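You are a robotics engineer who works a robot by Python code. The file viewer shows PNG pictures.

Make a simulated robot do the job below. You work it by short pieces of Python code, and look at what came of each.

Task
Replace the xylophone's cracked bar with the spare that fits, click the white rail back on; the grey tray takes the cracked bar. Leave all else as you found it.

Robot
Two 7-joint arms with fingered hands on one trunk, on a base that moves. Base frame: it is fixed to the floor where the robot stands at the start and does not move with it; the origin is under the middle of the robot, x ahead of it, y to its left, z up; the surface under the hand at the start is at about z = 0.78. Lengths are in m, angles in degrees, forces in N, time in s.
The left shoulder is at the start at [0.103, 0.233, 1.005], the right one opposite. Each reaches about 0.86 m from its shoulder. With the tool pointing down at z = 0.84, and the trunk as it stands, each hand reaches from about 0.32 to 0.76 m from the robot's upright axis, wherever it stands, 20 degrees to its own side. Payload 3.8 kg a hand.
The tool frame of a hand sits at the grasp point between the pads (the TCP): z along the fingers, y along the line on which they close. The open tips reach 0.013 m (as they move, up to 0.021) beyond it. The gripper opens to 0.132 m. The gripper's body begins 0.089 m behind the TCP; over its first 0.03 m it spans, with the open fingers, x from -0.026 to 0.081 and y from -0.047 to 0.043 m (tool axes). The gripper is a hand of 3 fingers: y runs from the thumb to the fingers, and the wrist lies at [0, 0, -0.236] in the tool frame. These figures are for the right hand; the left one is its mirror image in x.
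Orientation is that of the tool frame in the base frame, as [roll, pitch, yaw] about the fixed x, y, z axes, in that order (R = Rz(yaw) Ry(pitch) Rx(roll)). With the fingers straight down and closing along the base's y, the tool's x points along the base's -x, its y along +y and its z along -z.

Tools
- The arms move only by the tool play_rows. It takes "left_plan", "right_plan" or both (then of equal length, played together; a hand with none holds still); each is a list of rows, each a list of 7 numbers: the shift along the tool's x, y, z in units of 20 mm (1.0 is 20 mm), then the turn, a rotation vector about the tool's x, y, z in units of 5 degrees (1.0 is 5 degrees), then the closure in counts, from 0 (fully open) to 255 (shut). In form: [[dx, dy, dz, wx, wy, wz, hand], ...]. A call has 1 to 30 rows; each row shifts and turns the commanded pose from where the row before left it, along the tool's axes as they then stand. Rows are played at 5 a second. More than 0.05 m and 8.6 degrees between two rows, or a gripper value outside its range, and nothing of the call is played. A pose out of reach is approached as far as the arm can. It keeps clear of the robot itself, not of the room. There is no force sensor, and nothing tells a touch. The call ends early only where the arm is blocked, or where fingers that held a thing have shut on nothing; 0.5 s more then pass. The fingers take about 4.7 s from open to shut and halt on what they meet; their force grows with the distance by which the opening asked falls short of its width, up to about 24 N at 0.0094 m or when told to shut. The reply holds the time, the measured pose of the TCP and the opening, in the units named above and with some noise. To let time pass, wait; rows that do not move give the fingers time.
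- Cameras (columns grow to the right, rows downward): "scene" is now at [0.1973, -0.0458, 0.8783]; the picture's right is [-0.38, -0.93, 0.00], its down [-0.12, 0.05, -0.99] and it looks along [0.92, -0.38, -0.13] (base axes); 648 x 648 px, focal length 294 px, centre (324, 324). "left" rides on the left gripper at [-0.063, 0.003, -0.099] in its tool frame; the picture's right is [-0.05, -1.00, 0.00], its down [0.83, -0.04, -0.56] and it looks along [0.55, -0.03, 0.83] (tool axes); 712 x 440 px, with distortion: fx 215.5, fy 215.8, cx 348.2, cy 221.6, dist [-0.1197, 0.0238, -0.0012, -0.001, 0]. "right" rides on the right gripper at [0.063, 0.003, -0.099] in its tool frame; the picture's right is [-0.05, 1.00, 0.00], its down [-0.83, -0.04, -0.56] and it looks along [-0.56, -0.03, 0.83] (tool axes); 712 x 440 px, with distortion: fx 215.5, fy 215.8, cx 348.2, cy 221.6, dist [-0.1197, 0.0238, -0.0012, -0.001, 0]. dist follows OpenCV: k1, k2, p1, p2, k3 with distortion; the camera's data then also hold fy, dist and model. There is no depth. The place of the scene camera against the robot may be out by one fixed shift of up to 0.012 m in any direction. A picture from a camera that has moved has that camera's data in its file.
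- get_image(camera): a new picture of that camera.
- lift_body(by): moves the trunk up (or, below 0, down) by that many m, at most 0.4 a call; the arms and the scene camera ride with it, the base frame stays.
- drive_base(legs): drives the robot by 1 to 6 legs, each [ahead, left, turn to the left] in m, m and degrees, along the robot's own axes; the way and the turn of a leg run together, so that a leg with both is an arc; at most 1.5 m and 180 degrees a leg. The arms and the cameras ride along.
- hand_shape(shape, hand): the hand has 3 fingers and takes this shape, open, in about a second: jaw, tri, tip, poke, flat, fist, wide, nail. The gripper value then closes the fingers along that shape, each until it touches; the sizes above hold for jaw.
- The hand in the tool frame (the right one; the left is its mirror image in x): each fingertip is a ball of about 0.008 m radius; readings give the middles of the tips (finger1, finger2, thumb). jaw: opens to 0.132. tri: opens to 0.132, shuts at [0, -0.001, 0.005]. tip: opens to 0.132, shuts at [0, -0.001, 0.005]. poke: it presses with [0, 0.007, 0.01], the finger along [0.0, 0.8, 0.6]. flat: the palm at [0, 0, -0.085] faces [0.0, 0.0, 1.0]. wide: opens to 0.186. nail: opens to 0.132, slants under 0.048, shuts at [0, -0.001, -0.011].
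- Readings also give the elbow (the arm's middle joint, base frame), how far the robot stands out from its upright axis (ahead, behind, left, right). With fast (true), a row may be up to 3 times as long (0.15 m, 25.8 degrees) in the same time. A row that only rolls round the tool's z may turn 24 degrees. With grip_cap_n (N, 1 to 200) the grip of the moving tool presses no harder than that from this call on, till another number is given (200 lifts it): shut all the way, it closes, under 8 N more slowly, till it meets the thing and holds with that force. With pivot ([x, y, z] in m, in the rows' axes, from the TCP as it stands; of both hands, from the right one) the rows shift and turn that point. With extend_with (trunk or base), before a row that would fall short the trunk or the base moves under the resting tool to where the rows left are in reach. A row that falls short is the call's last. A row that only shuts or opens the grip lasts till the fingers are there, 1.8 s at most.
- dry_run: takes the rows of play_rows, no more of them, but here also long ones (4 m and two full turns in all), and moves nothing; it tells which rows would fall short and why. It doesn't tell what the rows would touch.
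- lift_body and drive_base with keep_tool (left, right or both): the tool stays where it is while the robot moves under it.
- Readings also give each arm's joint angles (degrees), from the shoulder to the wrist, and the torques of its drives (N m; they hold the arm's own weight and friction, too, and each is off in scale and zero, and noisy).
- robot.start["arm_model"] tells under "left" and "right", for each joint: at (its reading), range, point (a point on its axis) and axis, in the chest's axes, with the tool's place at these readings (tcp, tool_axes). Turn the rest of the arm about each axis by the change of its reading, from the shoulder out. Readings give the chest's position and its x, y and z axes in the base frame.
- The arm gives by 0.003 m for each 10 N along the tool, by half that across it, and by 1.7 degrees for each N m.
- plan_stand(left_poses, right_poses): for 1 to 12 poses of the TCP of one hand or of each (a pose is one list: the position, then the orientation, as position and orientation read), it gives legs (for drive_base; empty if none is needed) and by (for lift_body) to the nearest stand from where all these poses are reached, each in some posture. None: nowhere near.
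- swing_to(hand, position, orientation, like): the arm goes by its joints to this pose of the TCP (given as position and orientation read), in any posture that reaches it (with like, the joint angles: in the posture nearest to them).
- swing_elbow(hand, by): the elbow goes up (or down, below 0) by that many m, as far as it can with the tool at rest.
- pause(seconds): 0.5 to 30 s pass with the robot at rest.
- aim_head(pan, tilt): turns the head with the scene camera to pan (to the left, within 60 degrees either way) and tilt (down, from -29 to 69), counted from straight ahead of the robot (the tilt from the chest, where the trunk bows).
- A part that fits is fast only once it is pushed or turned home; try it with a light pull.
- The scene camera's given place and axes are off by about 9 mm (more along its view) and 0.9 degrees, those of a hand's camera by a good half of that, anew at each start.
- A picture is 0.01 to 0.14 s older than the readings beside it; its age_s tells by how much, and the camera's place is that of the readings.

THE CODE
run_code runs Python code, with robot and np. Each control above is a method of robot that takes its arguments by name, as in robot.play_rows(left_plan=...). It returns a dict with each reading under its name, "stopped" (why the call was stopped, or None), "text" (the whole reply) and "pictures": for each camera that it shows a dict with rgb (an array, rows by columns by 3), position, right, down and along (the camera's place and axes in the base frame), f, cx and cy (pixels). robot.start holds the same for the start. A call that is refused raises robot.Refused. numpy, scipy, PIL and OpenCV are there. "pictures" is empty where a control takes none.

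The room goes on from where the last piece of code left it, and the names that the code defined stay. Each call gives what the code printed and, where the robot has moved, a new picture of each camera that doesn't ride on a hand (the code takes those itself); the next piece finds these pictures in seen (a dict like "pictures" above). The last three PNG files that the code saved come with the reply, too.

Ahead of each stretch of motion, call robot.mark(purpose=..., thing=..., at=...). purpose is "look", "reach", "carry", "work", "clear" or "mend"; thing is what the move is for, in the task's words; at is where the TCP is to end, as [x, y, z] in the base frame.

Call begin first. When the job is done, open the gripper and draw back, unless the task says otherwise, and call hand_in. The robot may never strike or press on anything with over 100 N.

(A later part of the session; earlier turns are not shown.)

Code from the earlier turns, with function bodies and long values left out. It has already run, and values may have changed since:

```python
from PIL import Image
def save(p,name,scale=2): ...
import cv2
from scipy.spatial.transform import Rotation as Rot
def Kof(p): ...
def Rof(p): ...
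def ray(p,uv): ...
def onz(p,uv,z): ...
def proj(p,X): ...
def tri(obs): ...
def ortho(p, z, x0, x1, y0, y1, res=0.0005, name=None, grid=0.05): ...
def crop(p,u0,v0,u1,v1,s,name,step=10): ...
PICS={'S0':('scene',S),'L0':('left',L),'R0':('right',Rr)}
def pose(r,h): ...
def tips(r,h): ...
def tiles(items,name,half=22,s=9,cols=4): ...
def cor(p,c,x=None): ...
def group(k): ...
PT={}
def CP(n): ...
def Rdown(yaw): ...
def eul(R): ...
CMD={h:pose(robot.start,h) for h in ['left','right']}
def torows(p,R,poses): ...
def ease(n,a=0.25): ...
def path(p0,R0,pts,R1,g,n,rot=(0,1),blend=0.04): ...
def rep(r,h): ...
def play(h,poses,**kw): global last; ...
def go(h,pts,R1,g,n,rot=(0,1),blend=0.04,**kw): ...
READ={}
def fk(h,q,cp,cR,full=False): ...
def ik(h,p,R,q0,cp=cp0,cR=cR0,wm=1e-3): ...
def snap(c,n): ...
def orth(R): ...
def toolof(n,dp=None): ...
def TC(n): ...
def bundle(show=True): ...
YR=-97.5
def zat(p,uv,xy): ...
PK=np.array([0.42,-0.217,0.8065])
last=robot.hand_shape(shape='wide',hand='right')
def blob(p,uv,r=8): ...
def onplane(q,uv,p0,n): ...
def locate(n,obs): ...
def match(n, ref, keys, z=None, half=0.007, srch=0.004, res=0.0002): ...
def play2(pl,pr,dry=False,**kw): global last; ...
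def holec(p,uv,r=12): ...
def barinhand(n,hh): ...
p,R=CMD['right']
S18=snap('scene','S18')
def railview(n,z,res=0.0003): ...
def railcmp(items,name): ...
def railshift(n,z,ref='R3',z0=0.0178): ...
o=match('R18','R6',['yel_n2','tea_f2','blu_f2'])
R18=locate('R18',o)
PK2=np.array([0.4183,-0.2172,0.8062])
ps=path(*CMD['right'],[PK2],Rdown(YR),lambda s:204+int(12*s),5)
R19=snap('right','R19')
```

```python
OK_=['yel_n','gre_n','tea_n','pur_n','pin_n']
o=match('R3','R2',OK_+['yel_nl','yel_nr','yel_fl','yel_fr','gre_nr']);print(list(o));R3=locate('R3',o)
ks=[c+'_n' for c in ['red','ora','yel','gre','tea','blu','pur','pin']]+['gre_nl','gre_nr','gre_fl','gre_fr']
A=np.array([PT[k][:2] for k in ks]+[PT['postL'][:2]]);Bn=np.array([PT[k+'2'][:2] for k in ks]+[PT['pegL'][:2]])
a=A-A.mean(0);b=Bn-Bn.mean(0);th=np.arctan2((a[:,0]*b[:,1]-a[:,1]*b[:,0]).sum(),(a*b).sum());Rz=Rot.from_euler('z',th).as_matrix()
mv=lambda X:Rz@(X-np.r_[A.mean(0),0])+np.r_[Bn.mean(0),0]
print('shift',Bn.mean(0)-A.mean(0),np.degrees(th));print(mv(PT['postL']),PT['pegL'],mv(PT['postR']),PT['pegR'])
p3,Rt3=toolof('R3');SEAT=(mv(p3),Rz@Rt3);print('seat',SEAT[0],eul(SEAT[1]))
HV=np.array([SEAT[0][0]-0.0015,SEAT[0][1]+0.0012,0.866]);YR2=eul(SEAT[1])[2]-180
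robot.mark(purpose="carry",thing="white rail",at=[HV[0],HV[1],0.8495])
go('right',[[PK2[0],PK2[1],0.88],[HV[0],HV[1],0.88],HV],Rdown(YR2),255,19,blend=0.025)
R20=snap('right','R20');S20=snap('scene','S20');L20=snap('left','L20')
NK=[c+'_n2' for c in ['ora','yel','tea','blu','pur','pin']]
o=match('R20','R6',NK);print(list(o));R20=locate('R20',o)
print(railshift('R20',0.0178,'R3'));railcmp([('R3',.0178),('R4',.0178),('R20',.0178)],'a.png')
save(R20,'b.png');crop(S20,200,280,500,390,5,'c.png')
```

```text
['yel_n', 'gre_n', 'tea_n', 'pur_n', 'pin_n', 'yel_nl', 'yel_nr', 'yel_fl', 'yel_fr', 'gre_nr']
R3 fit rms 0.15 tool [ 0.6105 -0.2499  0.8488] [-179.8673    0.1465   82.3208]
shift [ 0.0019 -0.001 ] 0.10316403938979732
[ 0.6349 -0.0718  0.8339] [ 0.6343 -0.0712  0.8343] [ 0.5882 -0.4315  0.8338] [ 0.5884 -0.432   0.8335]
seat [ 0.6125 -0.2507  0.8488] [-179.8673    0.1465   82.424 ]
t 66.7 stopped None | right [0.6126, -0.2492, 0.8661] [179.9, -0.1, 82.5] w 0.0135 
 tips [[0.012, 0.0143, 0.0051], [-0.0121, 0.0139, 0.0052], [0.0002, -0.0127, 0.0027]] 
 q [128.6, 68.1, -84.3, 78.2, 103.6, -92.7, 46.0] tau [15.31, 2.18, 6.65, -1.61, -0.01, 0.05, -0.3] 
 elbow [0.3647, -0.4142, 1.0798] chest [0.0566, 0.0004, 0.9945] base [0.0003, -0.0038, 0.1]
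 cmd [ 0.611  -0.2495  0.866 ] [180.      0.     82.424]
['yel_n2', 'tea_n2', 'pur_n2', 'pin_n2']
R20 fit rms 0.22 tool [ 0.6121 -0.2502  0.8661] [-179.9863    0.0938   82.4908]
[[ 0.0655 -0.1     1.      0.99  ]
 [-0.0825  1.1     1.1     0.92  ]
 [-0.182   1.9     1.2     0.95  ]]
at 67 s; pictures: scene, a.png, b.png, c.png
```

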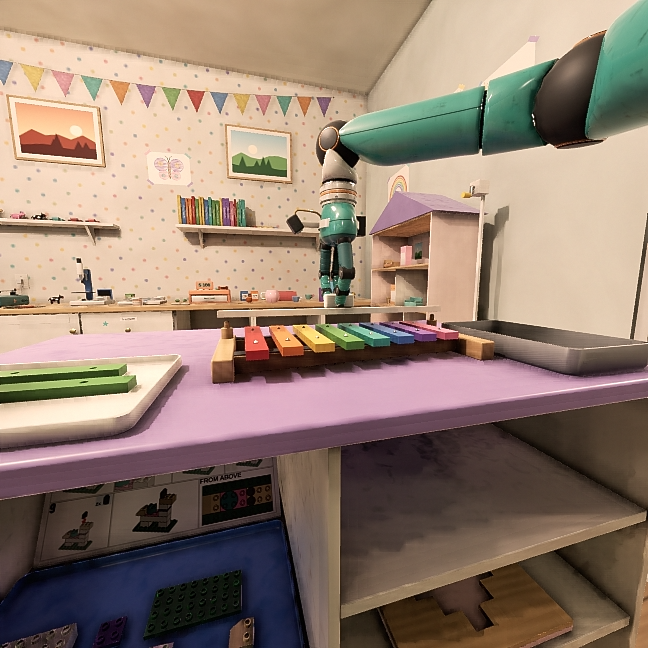

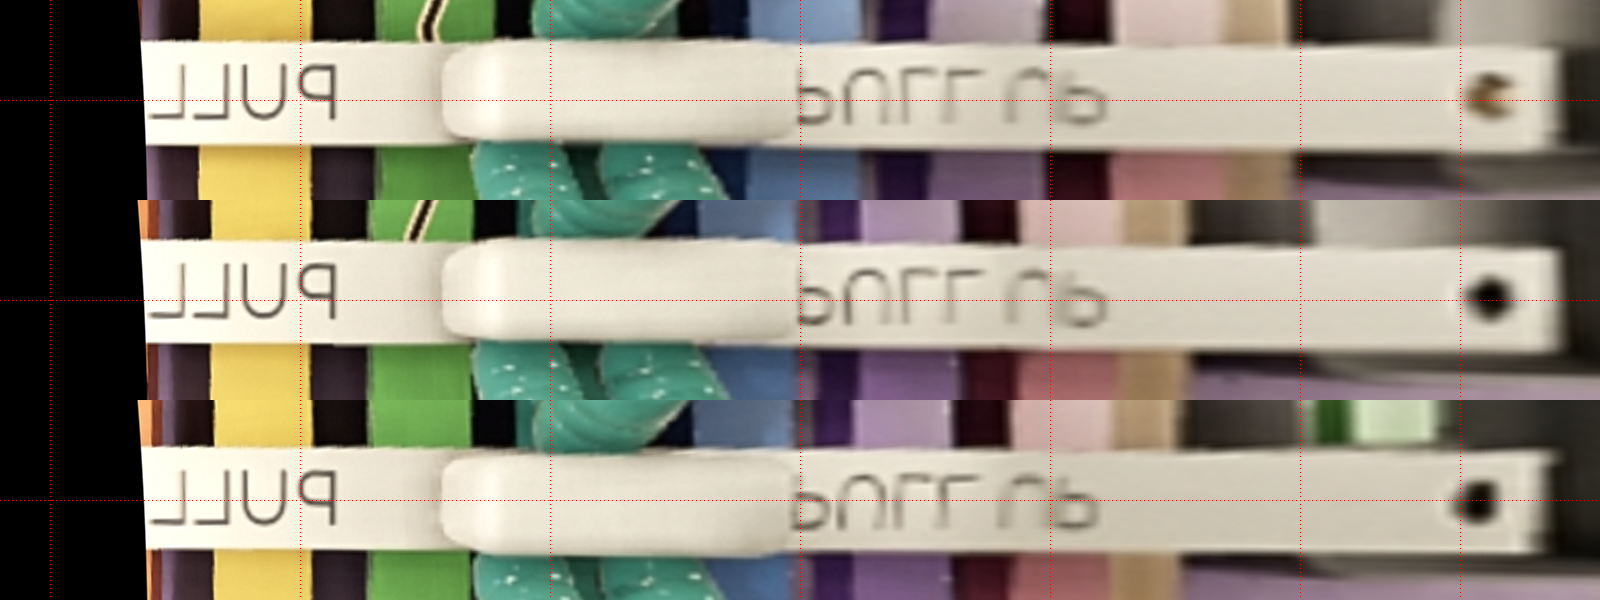

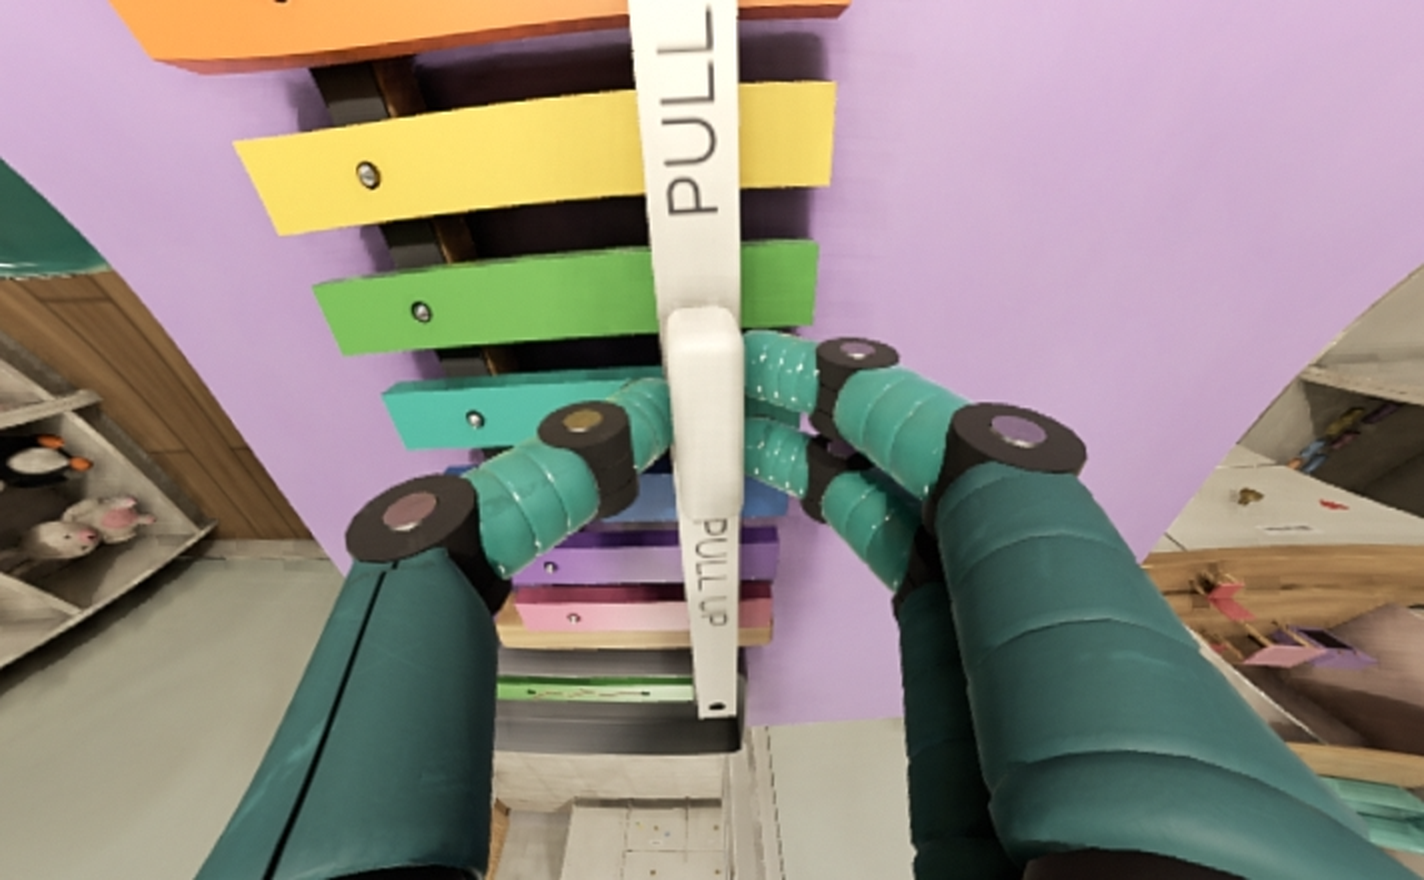

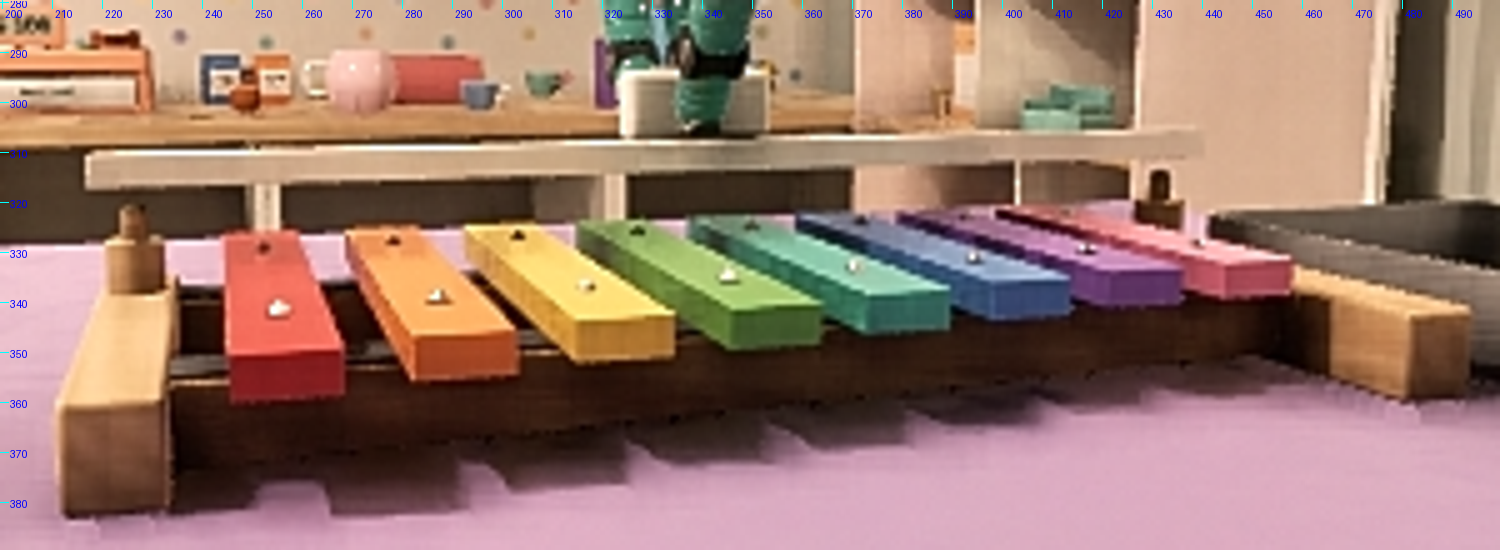

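```python
ST=np.array([0.611,-0.2501,0.849])
ps=path(*CMD['right'],[ST+[0,0,0.012],ST],Rdown(YR2-0.05),255,8,rot=(0,.3),blend=0.002)
play('right',ps)
R21=snap('right','R21');S21=snap('scene','S21');L21=snap('left','L21')
o=match('R21','R20',NK+['gre_n2']);print(list(o));R21=locate('R21',o)
print(railshift('R21',0.0178,'R3'));railcmp([('R3',.0178),('R20',.0178),('R21',.0178)],'a.png')
tiles([(PICS[n][1],uv,[]) for n in ('S3','S21') for uv in ((226,326),(338,318),(432,318))],'b.png',half=18,s=13,cols=3);crop(S21,200,280,500,390,5,'c.png')
```

```text
t 68.7 stopped None | right [0.6127, -0.2494, 0.8497] [179.7, 0.0, 82.4] w 0.0136 
 tips [[0.0125, 0.0148, 0.0036], [-0.0117, 0.0134, 0.0038], [0.0002, -0.0127, 0.0027]] 
 q [126.8, 68.4, -84.2, 79.6, 102.6, -90.8, 46.7] tau [13.03, 1.66, 5.69, -1.19, 0.37, 0.14, -0.36] 
 elbow [0.3622, -0.4137, 1.0723] chest [0.0564, 0.0004, 0.9945] base [0.0003, -0.0038, 0.1]
 cmd [ 0.611  -0.2501  0.849 ] [180.      0.     82.374]
['yel_n2', 'tea_n2', 'pur_n2', 'pin_n2', 'gre_n2']
R21 fit rms 0.18 tool [ 0.6115 -0.2507  0.8494] [179.7807   0.0591  82.4153]
[[ 0.0655 -0.1     1.4     0.99  ]
 [-0.0825  0.4     1.5     0.9   ]
 [-0.182   0.7     1.6     0.97  ]]
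at 69 s; pictures: scene, a.png, b.png, c.png
```

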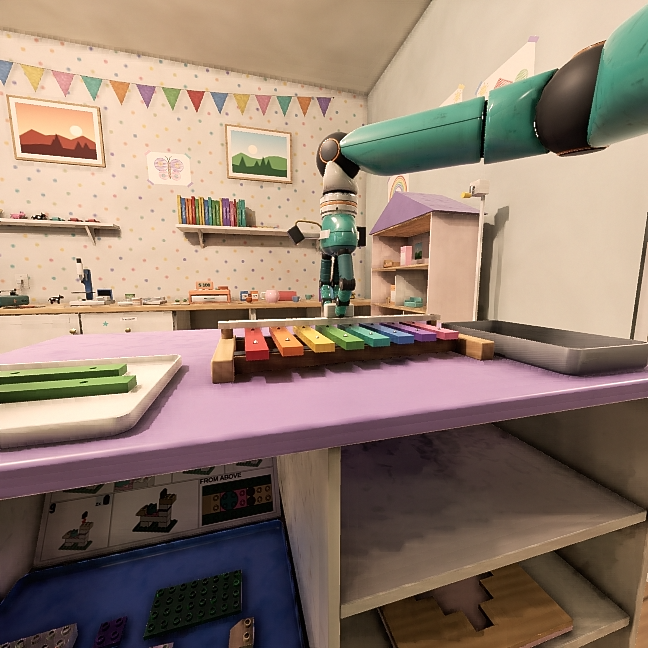

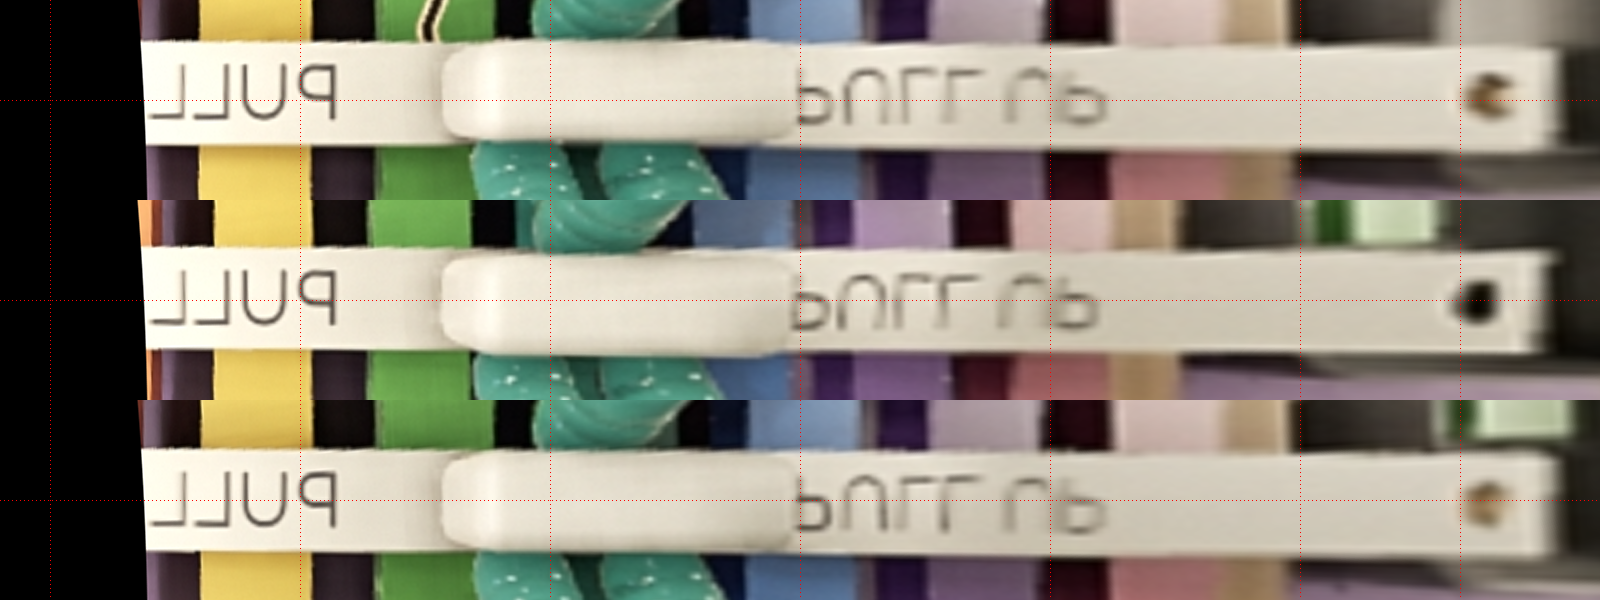

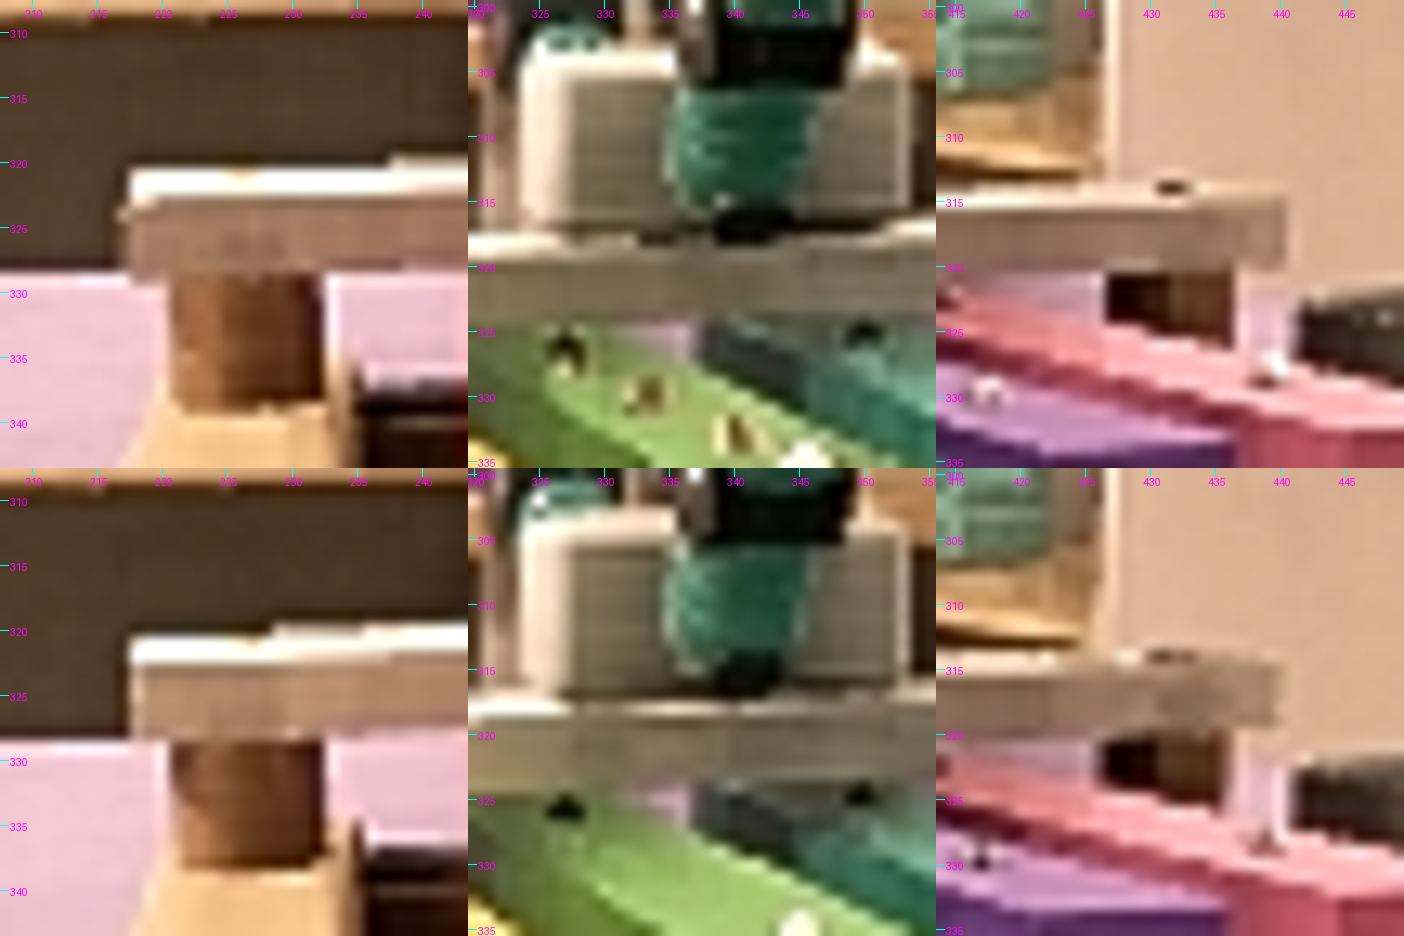

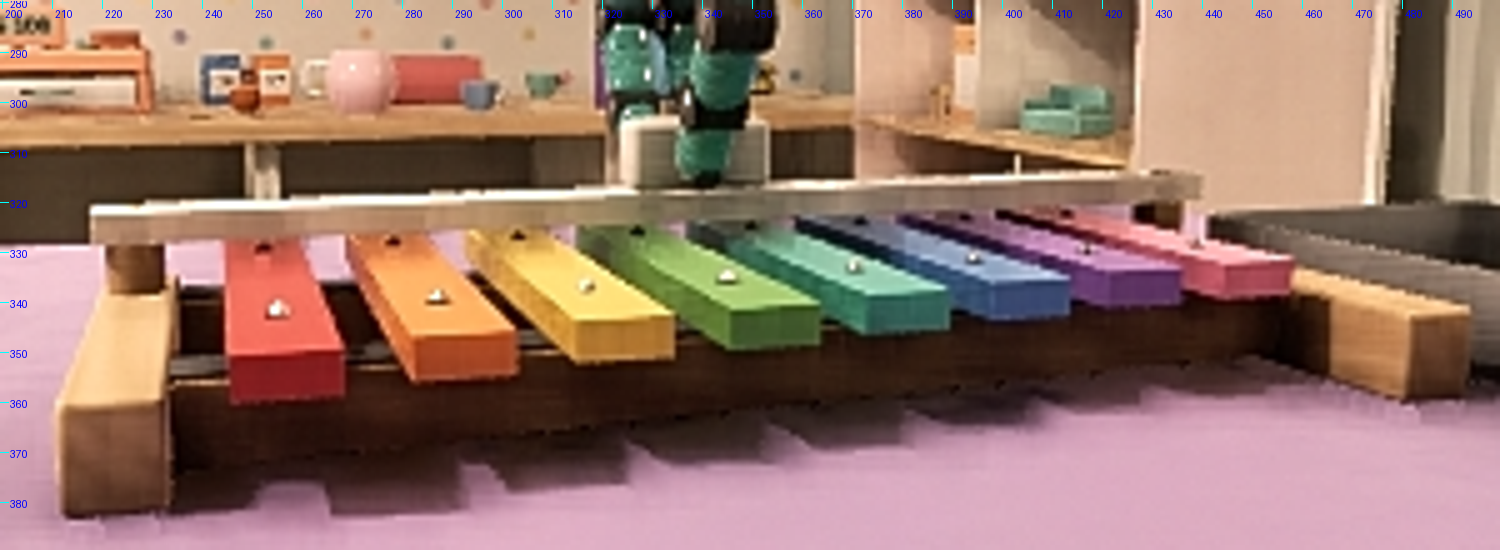

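```python
def force(r,ref):
    q=np.array(r['right_joint angles'],float);cp=np.array(r['chest position']);cR=np.array(r['chest axes']).T
    p0=fk('right',q,cp,cR)[0];J=np.array([(fk('right',q+np.eye(7)[i]*.01,cp,cR)[0]-p0)/np.radians(.01) for i in range(7)])
    dt=np.array(r['right_joint torques'])-np.array(ref);w=np.array([1,.6,1.5,1.5,3,3,3])
    return np.linalg.lstsq(J*w[:,None],dt*w,rcond=None)[0].round(1)
TREF=READ['R20']['right_joint torques'];print('now',force(last,TREF))
robot.mark(purpose="work",thing="white rail",at=(ST-[0,0,0.0045]).tolist())
ps=path(*CMD['right'],[ST-[0,0,0.0045]],CMD['right'][1],255,4)
play('right',ps+[ps[-1]]);print('force',force(last,TREF))
R22=snap('right','R22');S22=snap('scene','S22')
o=match('R22','R21',NK+['gre_n2']);R22=locate('R22',o)
print(railshift('R22',0.0178,'R3'));save(R22,'a.png',1.5)
tiles([(PICS[n][1],uv,[]) for n in ('S21','S22') for uv in ((226,326),(338,318),(432,318))],'b.png',half=18,s=13,cols=3)
```

```text
now [-0.5  1.2 -4.2]
t 69.8 stopped None | right [0.6128, -0.2495, 0.8494] [179.6, -0.1, 82.4] w 0.0136 
 tips [[0.0125, 0.0148, 0.0036], [-0.0117, 0.0134, 0.0038], [0.0002, -0.0127, 0.0027]] 
 q [126.7, 68.4, -84.2, 79.6, 102.6, -90.7, 46.6] tau [11.67, 0.93, 4.45, -1.35, 0.35, 0.12, -0.35] 
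 elbow [0.3622, -0.4137, 1.0723] chest [0.0561, 0.0005, 0.9946] base [0.0003, -0.0038, 0.1]
 cmd [ 0.611  -0.2501  0.8445] [180.      0.     82.374]
force [-0.3  0.8 -7.3]
R22 fit rms 0.28 tool [ 0.6114 -0.2508  0.8491] [179.5464   0.055   82.4139]
[[ 0.0655 -0.1     1.3     0.99  ]
 [-0.0825 -0.1     1.4     0.95  ]
 [-0.182  -0.4     1.2     0.97  ]]
at 70 s; pictures: scene, a.png, b.png
```

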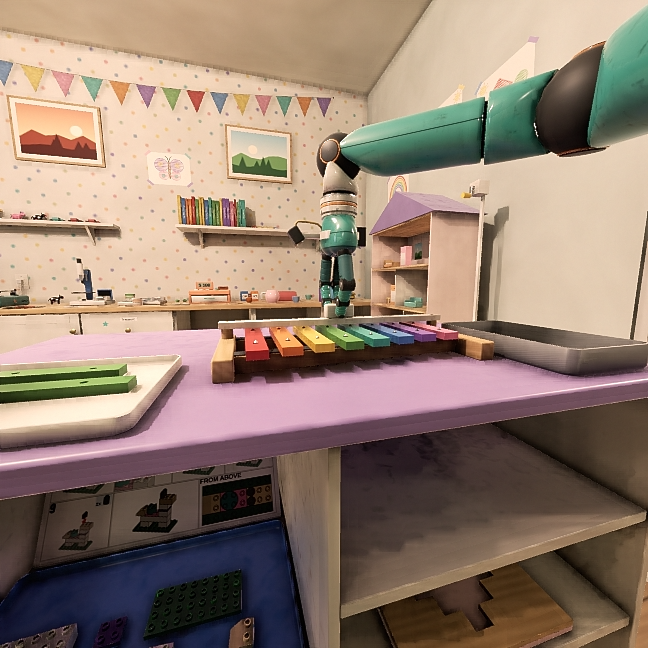

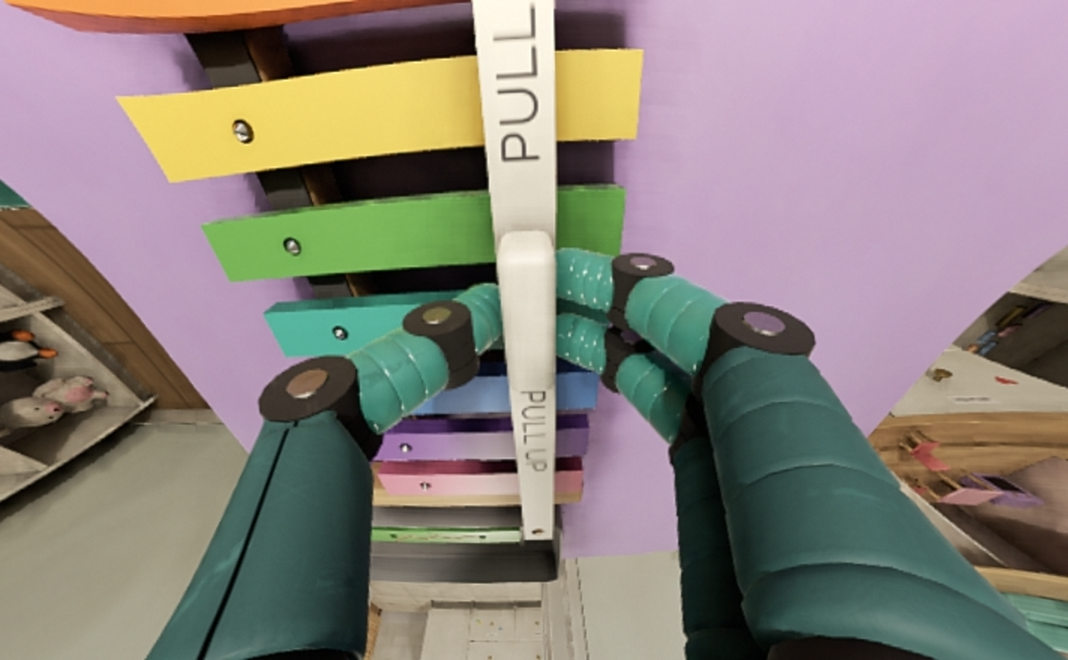

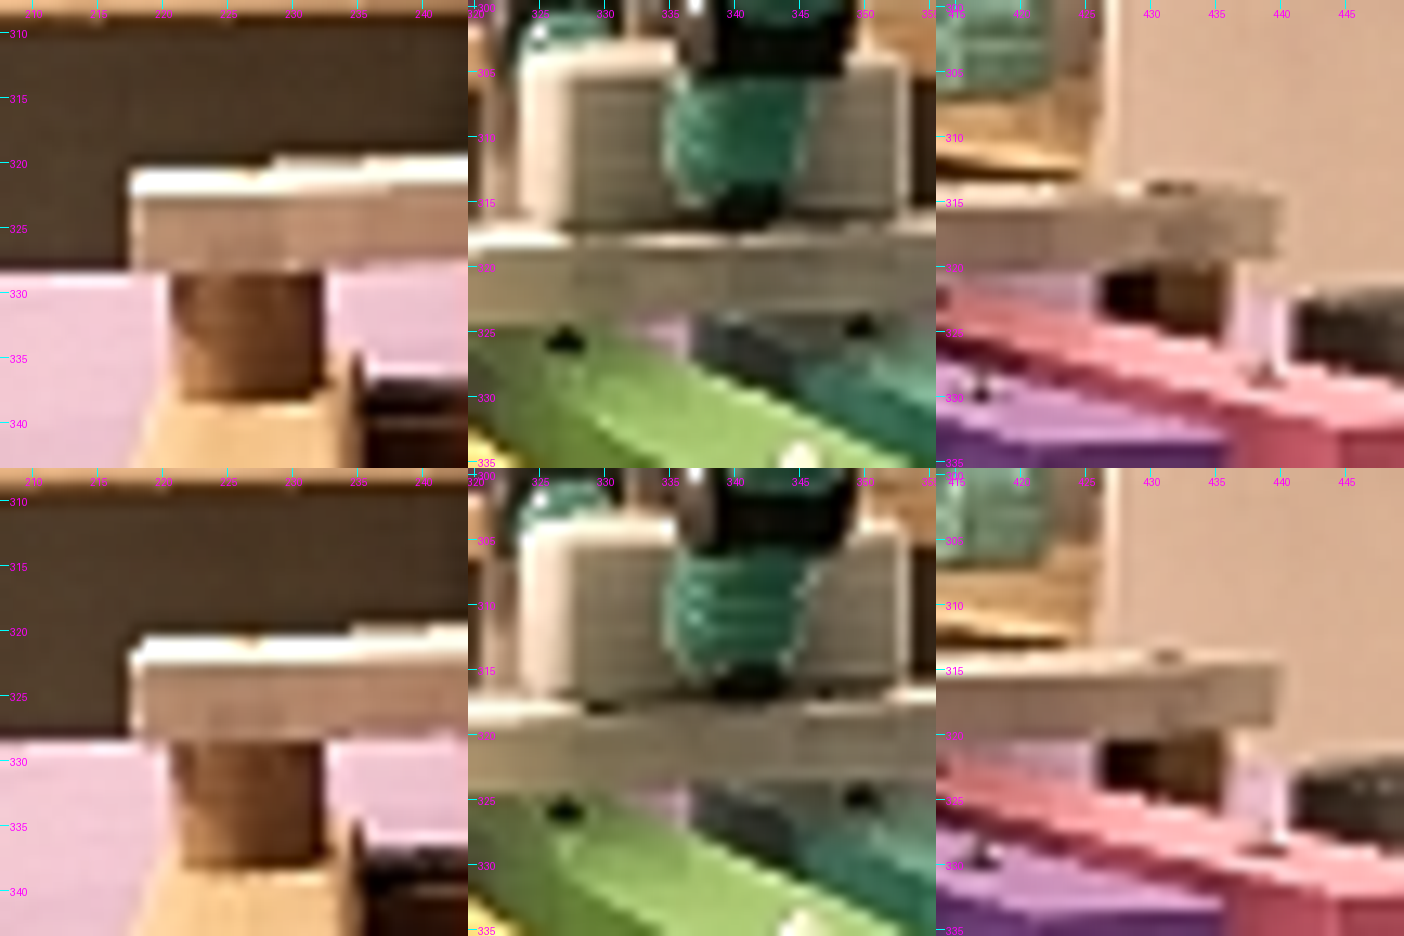

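```python
robot.mark(purpose="work",thing="white rail",at=(ST-[0,0,0.0095]).tolist())
ps=path(*CMD['right'],[ST-[0,0,0.0095]],CMD['right'][1],255,3)
play('right',ps+[ps[-1]]);print('force',force(last,TREF))
R23=snap('right','R23');S23=snap('scene','S23')
o=match('R23','R21',NK+['gre_n2']);R23=locate('R23',o)
print(railshift('R23',0.0178,'R3'));railcmp([('R3',.0178),('R21',.0178),('R22',.0178),('R23',.0178)],'a.png')
print(last['text'])
```

```text
t 70.7 stopped None | right [0.6126, -0.2491, 0.8488] [179.3, -0.2, 82.3] w 0.0139 
 tips [[0.0125, 0.0148, 0.0036], [-0.0117, 0.0134, 0.0038], [0.0002, -0.0127, 0.0027]] 
 q [126.5, 68.5, -84.0, 79.8, 102.3, -90.4, 46.8] tau [7.24, -1.42, 2.21, -0.62, 0.66, 0.21, -0.42] 
 elbow [0.3648, -0.4166, 1.071] chest [0.0548, -0.0001, 0.9955] base [0.0003, -0.0038, 0.1]
 cmd [ 0.611  -0.2501  0.8395] [180.      0.     82.374]
force [ -0.5   2.3 -16. ]
R23 fit rms 0.5 tool [ 0.6117 -0.2508  0.8488] [179.3841  -0.1361  82.3479]
[[ 0.0655 -0.1     1.2     0.99  ]
 [-0.0825 -0.9     1.3     0.88  ]
 [-0.182  -2.8     1.6     0.99  ]]
time: 70.7
left_position: [0.5596, 0.3672, 0.9409]
left_orientation: [179.9, 0.1, -179.8]
left_grip_width: 0.1323
left_shape: jaw
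left_fingertips: [[-0.0118, 0.0743, 0.005], [0.0121, 0.0737, 0.0046], [0.0003, -0.0756, 0.0038]]
left_joint angles: [122.0, 83.6, -65.1, 81.8, -79.7, 108.4, -60.9]
left_joint torques: [13.0, 2.49, 4.18, -1.54, -0.03, 0.03, 0.1]
left_elbow: [0.2998, 0.4788, 1.0766]
right_position: [0.6126, -0.2491, 0.8488]
right_orientation: [179.3, -0.2, 82.3]
right_grip_width: 0.0139
right_shape: wide
right_fingertips: [[0.0125, 0.0148, 0.0036], [-0.0117, 0.0134, 0.0038], [0.0002, -0.0127, 0.0027]]
right_joint angles: [126.5, 68.5, -84.0, 79.8, 102.3, -90.4, 46.8]
right_joint torques: [7.24, -1.42, 2.21, -0.62, 0.66, 0.21, -0.42]
right_elbow: [0.3648, -0.4166, 1.071]
right joints allow a turn about the tool's z of: [130.0, -220.0]
trunk travel left (down, up): [-0.294, 0.188]
robot x, y, heading: [0.0003, -0.0038, 0.1]
stands out: [0.67, 0.291, 0.543, 0.488]
chest position: [0.0548, -0.0001, 0.9955]
chest axes: [[0.8404, -0.0002, -0.5419], [0.0, 1.0, -0.0003], [0.5419, 0.0002, 0.8404]]
head pan, tilt: [-22.3, 7.5]
at 71 s; pictures: scene, a.png
```

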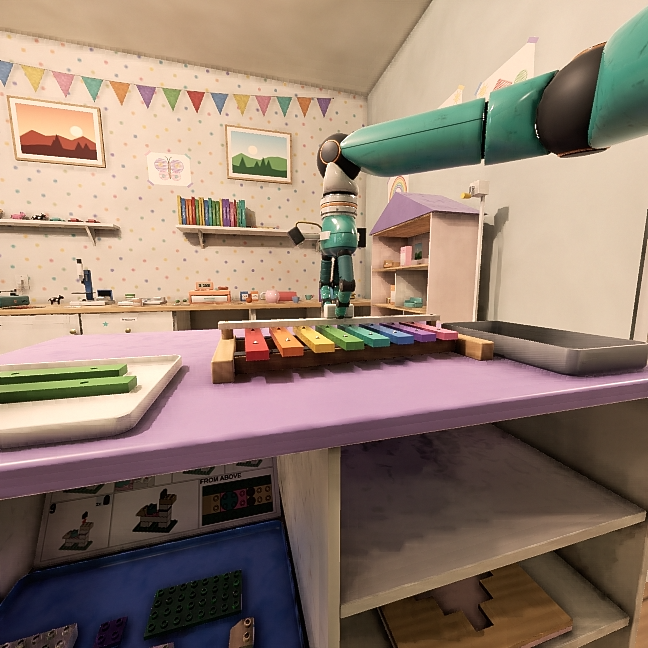

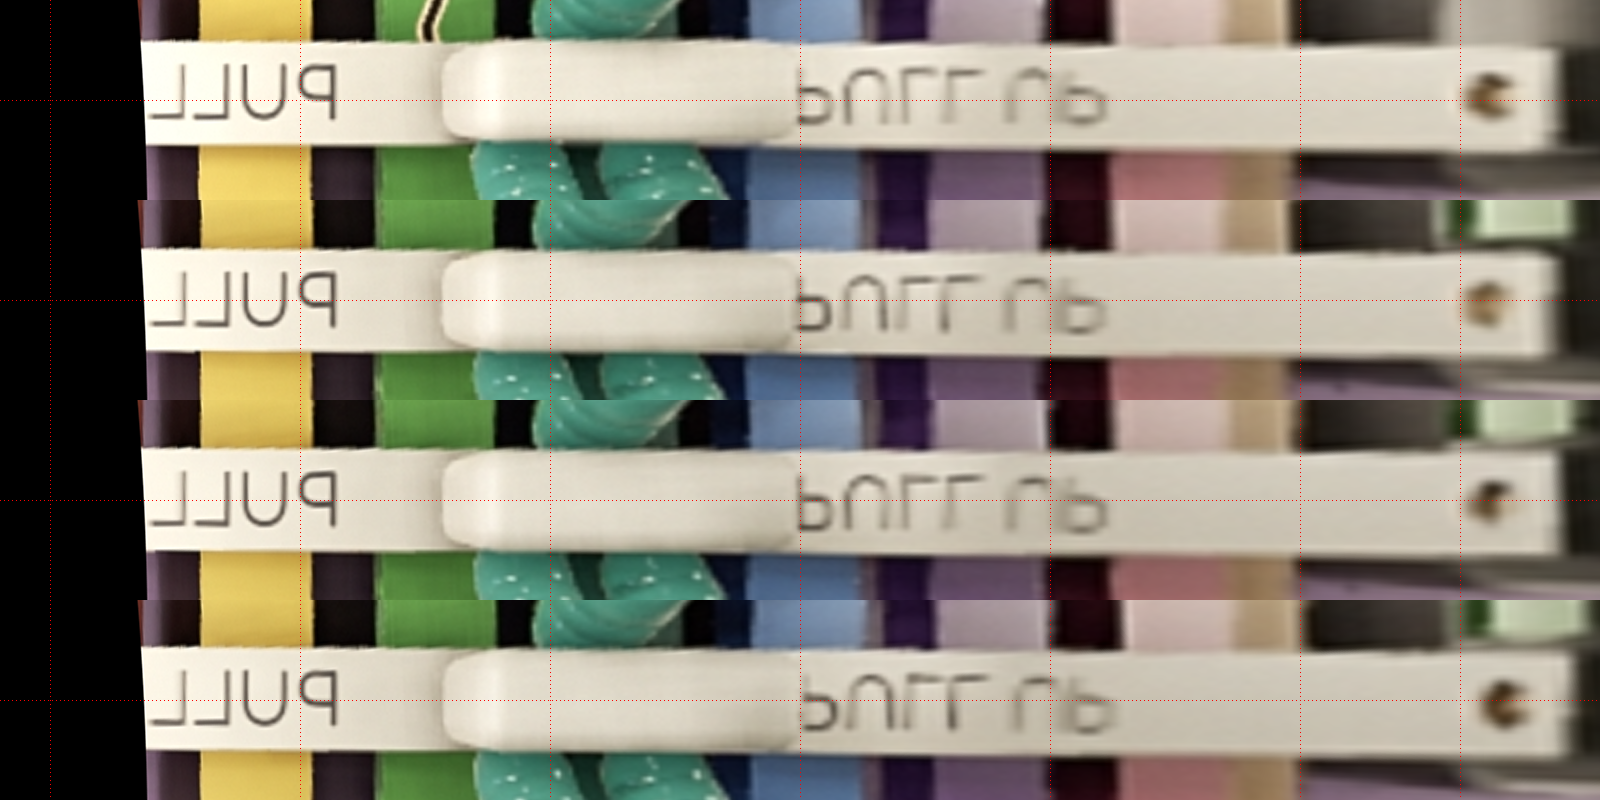

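```python
robot.mark(purpose="work",thing="white rail",at=[ST[0],ST[1],0.8512])
ps=path(*CMD['right'],[[ST[0],ST[1],0.8512]],CMD['right'][1],255,6)
play('right',ps+[ps[-1]]);print('force',force(last,TREF))
R24=snap('right','R24');S24=snap('scene','S24')
o=match('R24','R21',NK+['gre_n2']);R24=locate('R24',o)
print(railshift('R24',0.0178,'R3'));railcmp([('R3',.0178),('R21',.0178),('R22',.0178),('R24',.0178)],'a.png')
tiles([(PICS[n][1],uv,[]) for n in ('S3','S22','S24') for uv in ((226,326),(432,318),(222,372),(484,350))],'b.png',half=16,s=12,cols=4)
def yspan(n):
    g=np.asarray(PICS[n][1]['rgb']).astype(float);m=(g[...,0]+g[...,1])/2-g[...,2]
    out=[]
    for v in (75,85,95,105):
        row=m[v,60:140];t=(np.median(row[:8])+np.median(row[-8:]))/2;i=np.argmax(row>t);out.append(60+i-1+(t-row[i-1])/(row[i]-row[i-1]))
    for v in (45,55,65,75):
        row=m[v,400:450];t=(np.median(row[:8])+np.median(row[-8:]))/2;i=np.argmax(row<t);out.append(400+i-1+(t-row[i-1])/(row[i]-row[i-1]))
    return np.mean(out[4:])-np.mean(out[:4])
for n in ('R3','R21','R22','R23','R24'): print(n,round(yspan(n),2))
```

```text
t 72.5 stopped None | right [0.6111, -0.2496, 0.8498] [179.9, 0.0, 82.5] w 0.0134 
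 tips [[0.0125, 0.0148, 0.0036], [-0.0117, 0.0134, 0.0038], [0.0005, -0.0134, 0.0039]] 
 q [126.7, 68.3, -83.8, 79.5, 102.6, -91.2, 46.7] tau [15.93, 2.0, 7.04, -1.5, 0.54, -0.16, -0.34] 
 elbow [0.3605, -0.4146, 1.0712] chest [0.0563, -0.0004, 0.996] base [0.0003, -0.0038, 0.1]
 cmd [ 0.611  -0.2501  0.8512] [180.      0.     82.374]
force [-1.9  0.8  1.5]
R24 fit rms 0.14 tool [ 0.6116 -0.2508  0.8494] [179.9162   0.0897  82.3976]
[[ 0.0655 -0.1     1.      0.99  ]
 [-0.0825  0.9     1.2     0.89  ]
 [-0.182   1.2     1.5     0.98  ]]
R3 331.0
R21 331.21
R22 332.52
R23 334.98
R24 329.84
at 72 s; pictures: scene, a.png, b.png
```

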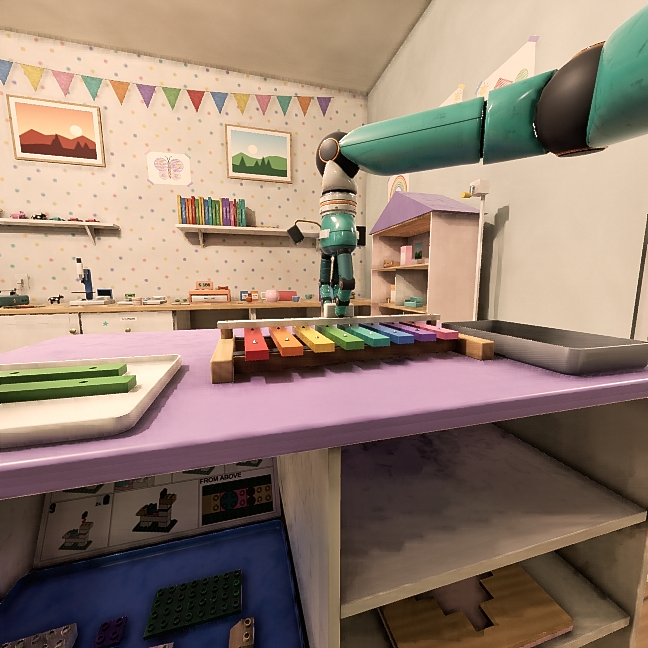

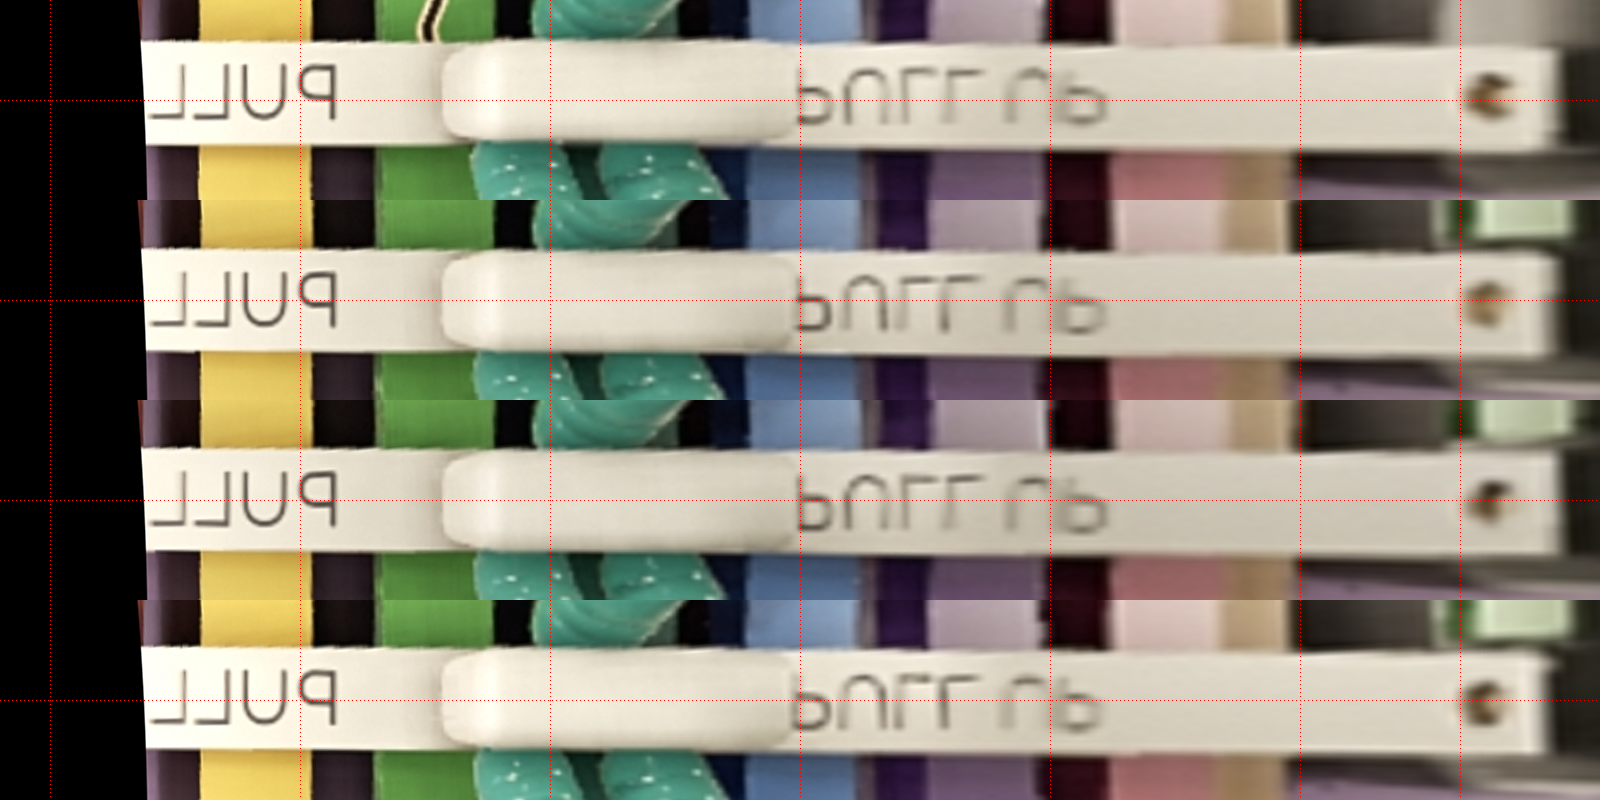

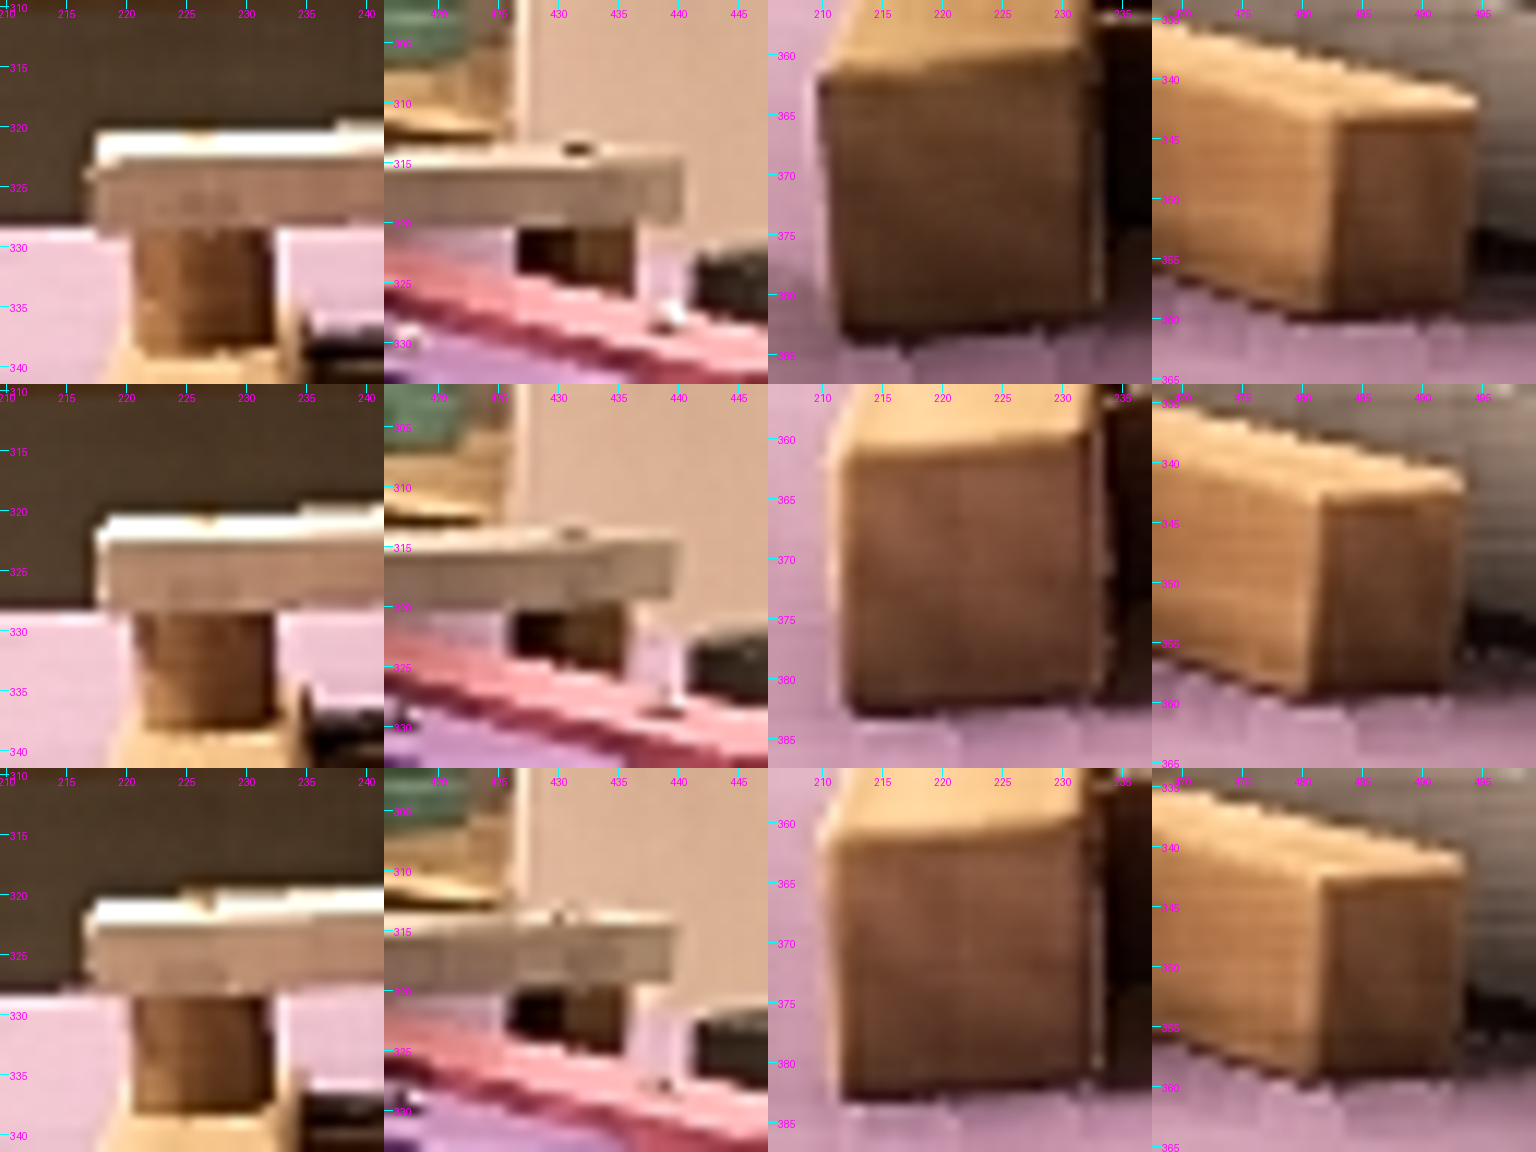

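```python
robot.mark(purpose="work",thing="white rail",at=[ST[0],ST[1],0.8523])
ps=path(*CMD['right'],[[ST[0],ST[1],0.8523]],CMD['right'][1],255,2)
play('right',ps);print('force',force(last,TREF))
R25=snap('right','R25');S25=snap('scene','S25')
o=match('R25','R21',NK+['gre_n2']);R25=locate('R25',o)
print(railshift('R25',0.0178,'R3'));railcmp([('R3',.0178),('R21',.0178),('R24',.0178),('R25',.0178)],'a.png')
tiles([(PICS[n][1],uv,[]) for n in ('S22','S24','S25') for uv in ((226,326),(432,318),(222,372),(484,350))],'b.png',half=16,s=12,cols=4)
for n in ('R3','R21','R24','R25'): print(n,round(yspan(n),2))
```

```text
t 73.1 stopped None | right [0.6112, -0.2497, 0.8501] [180.0, 0.0, 82.4] w 0.013 
 tips [[0.0125, 0.0148, 0.0036], [-0.0117, 0.0134, 0.0038], [0.0005, -0.0134, 0.0039]] 
 q [126.7, 68.2, -83.8, 79.4, 102.6, -91.3, 46.6] tau [17.76, 2.23, 7.91, -2.55, 0.08, -0.17, -0.45] 
 elbow [0.3619, -0.4109, 1.0695] chest [0.0563, -0.0004, 0.996] base [0.0003, -0.0038, 0.1]
 cmd [ 0.611  -0.2501  0.8523] [180.      0.     82.374]
force [-0.5 -0.6  5.1]
R25 fit rms 0.22 tool [ 0.6117 -0.251   0.8496] [179.9869   0.1268  82.364 ]
[[ 0.0655 -0.1     0.8     0.99  ]
 [-0.0825  1.2     1.      0.95  ]
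 [-0.182   1.7     1.4     0.97  ]]
R3 331.0
R21 331.21
R24 329.84
R25 328.68
at 73 s; pictures: scene, a.png, b.png
```

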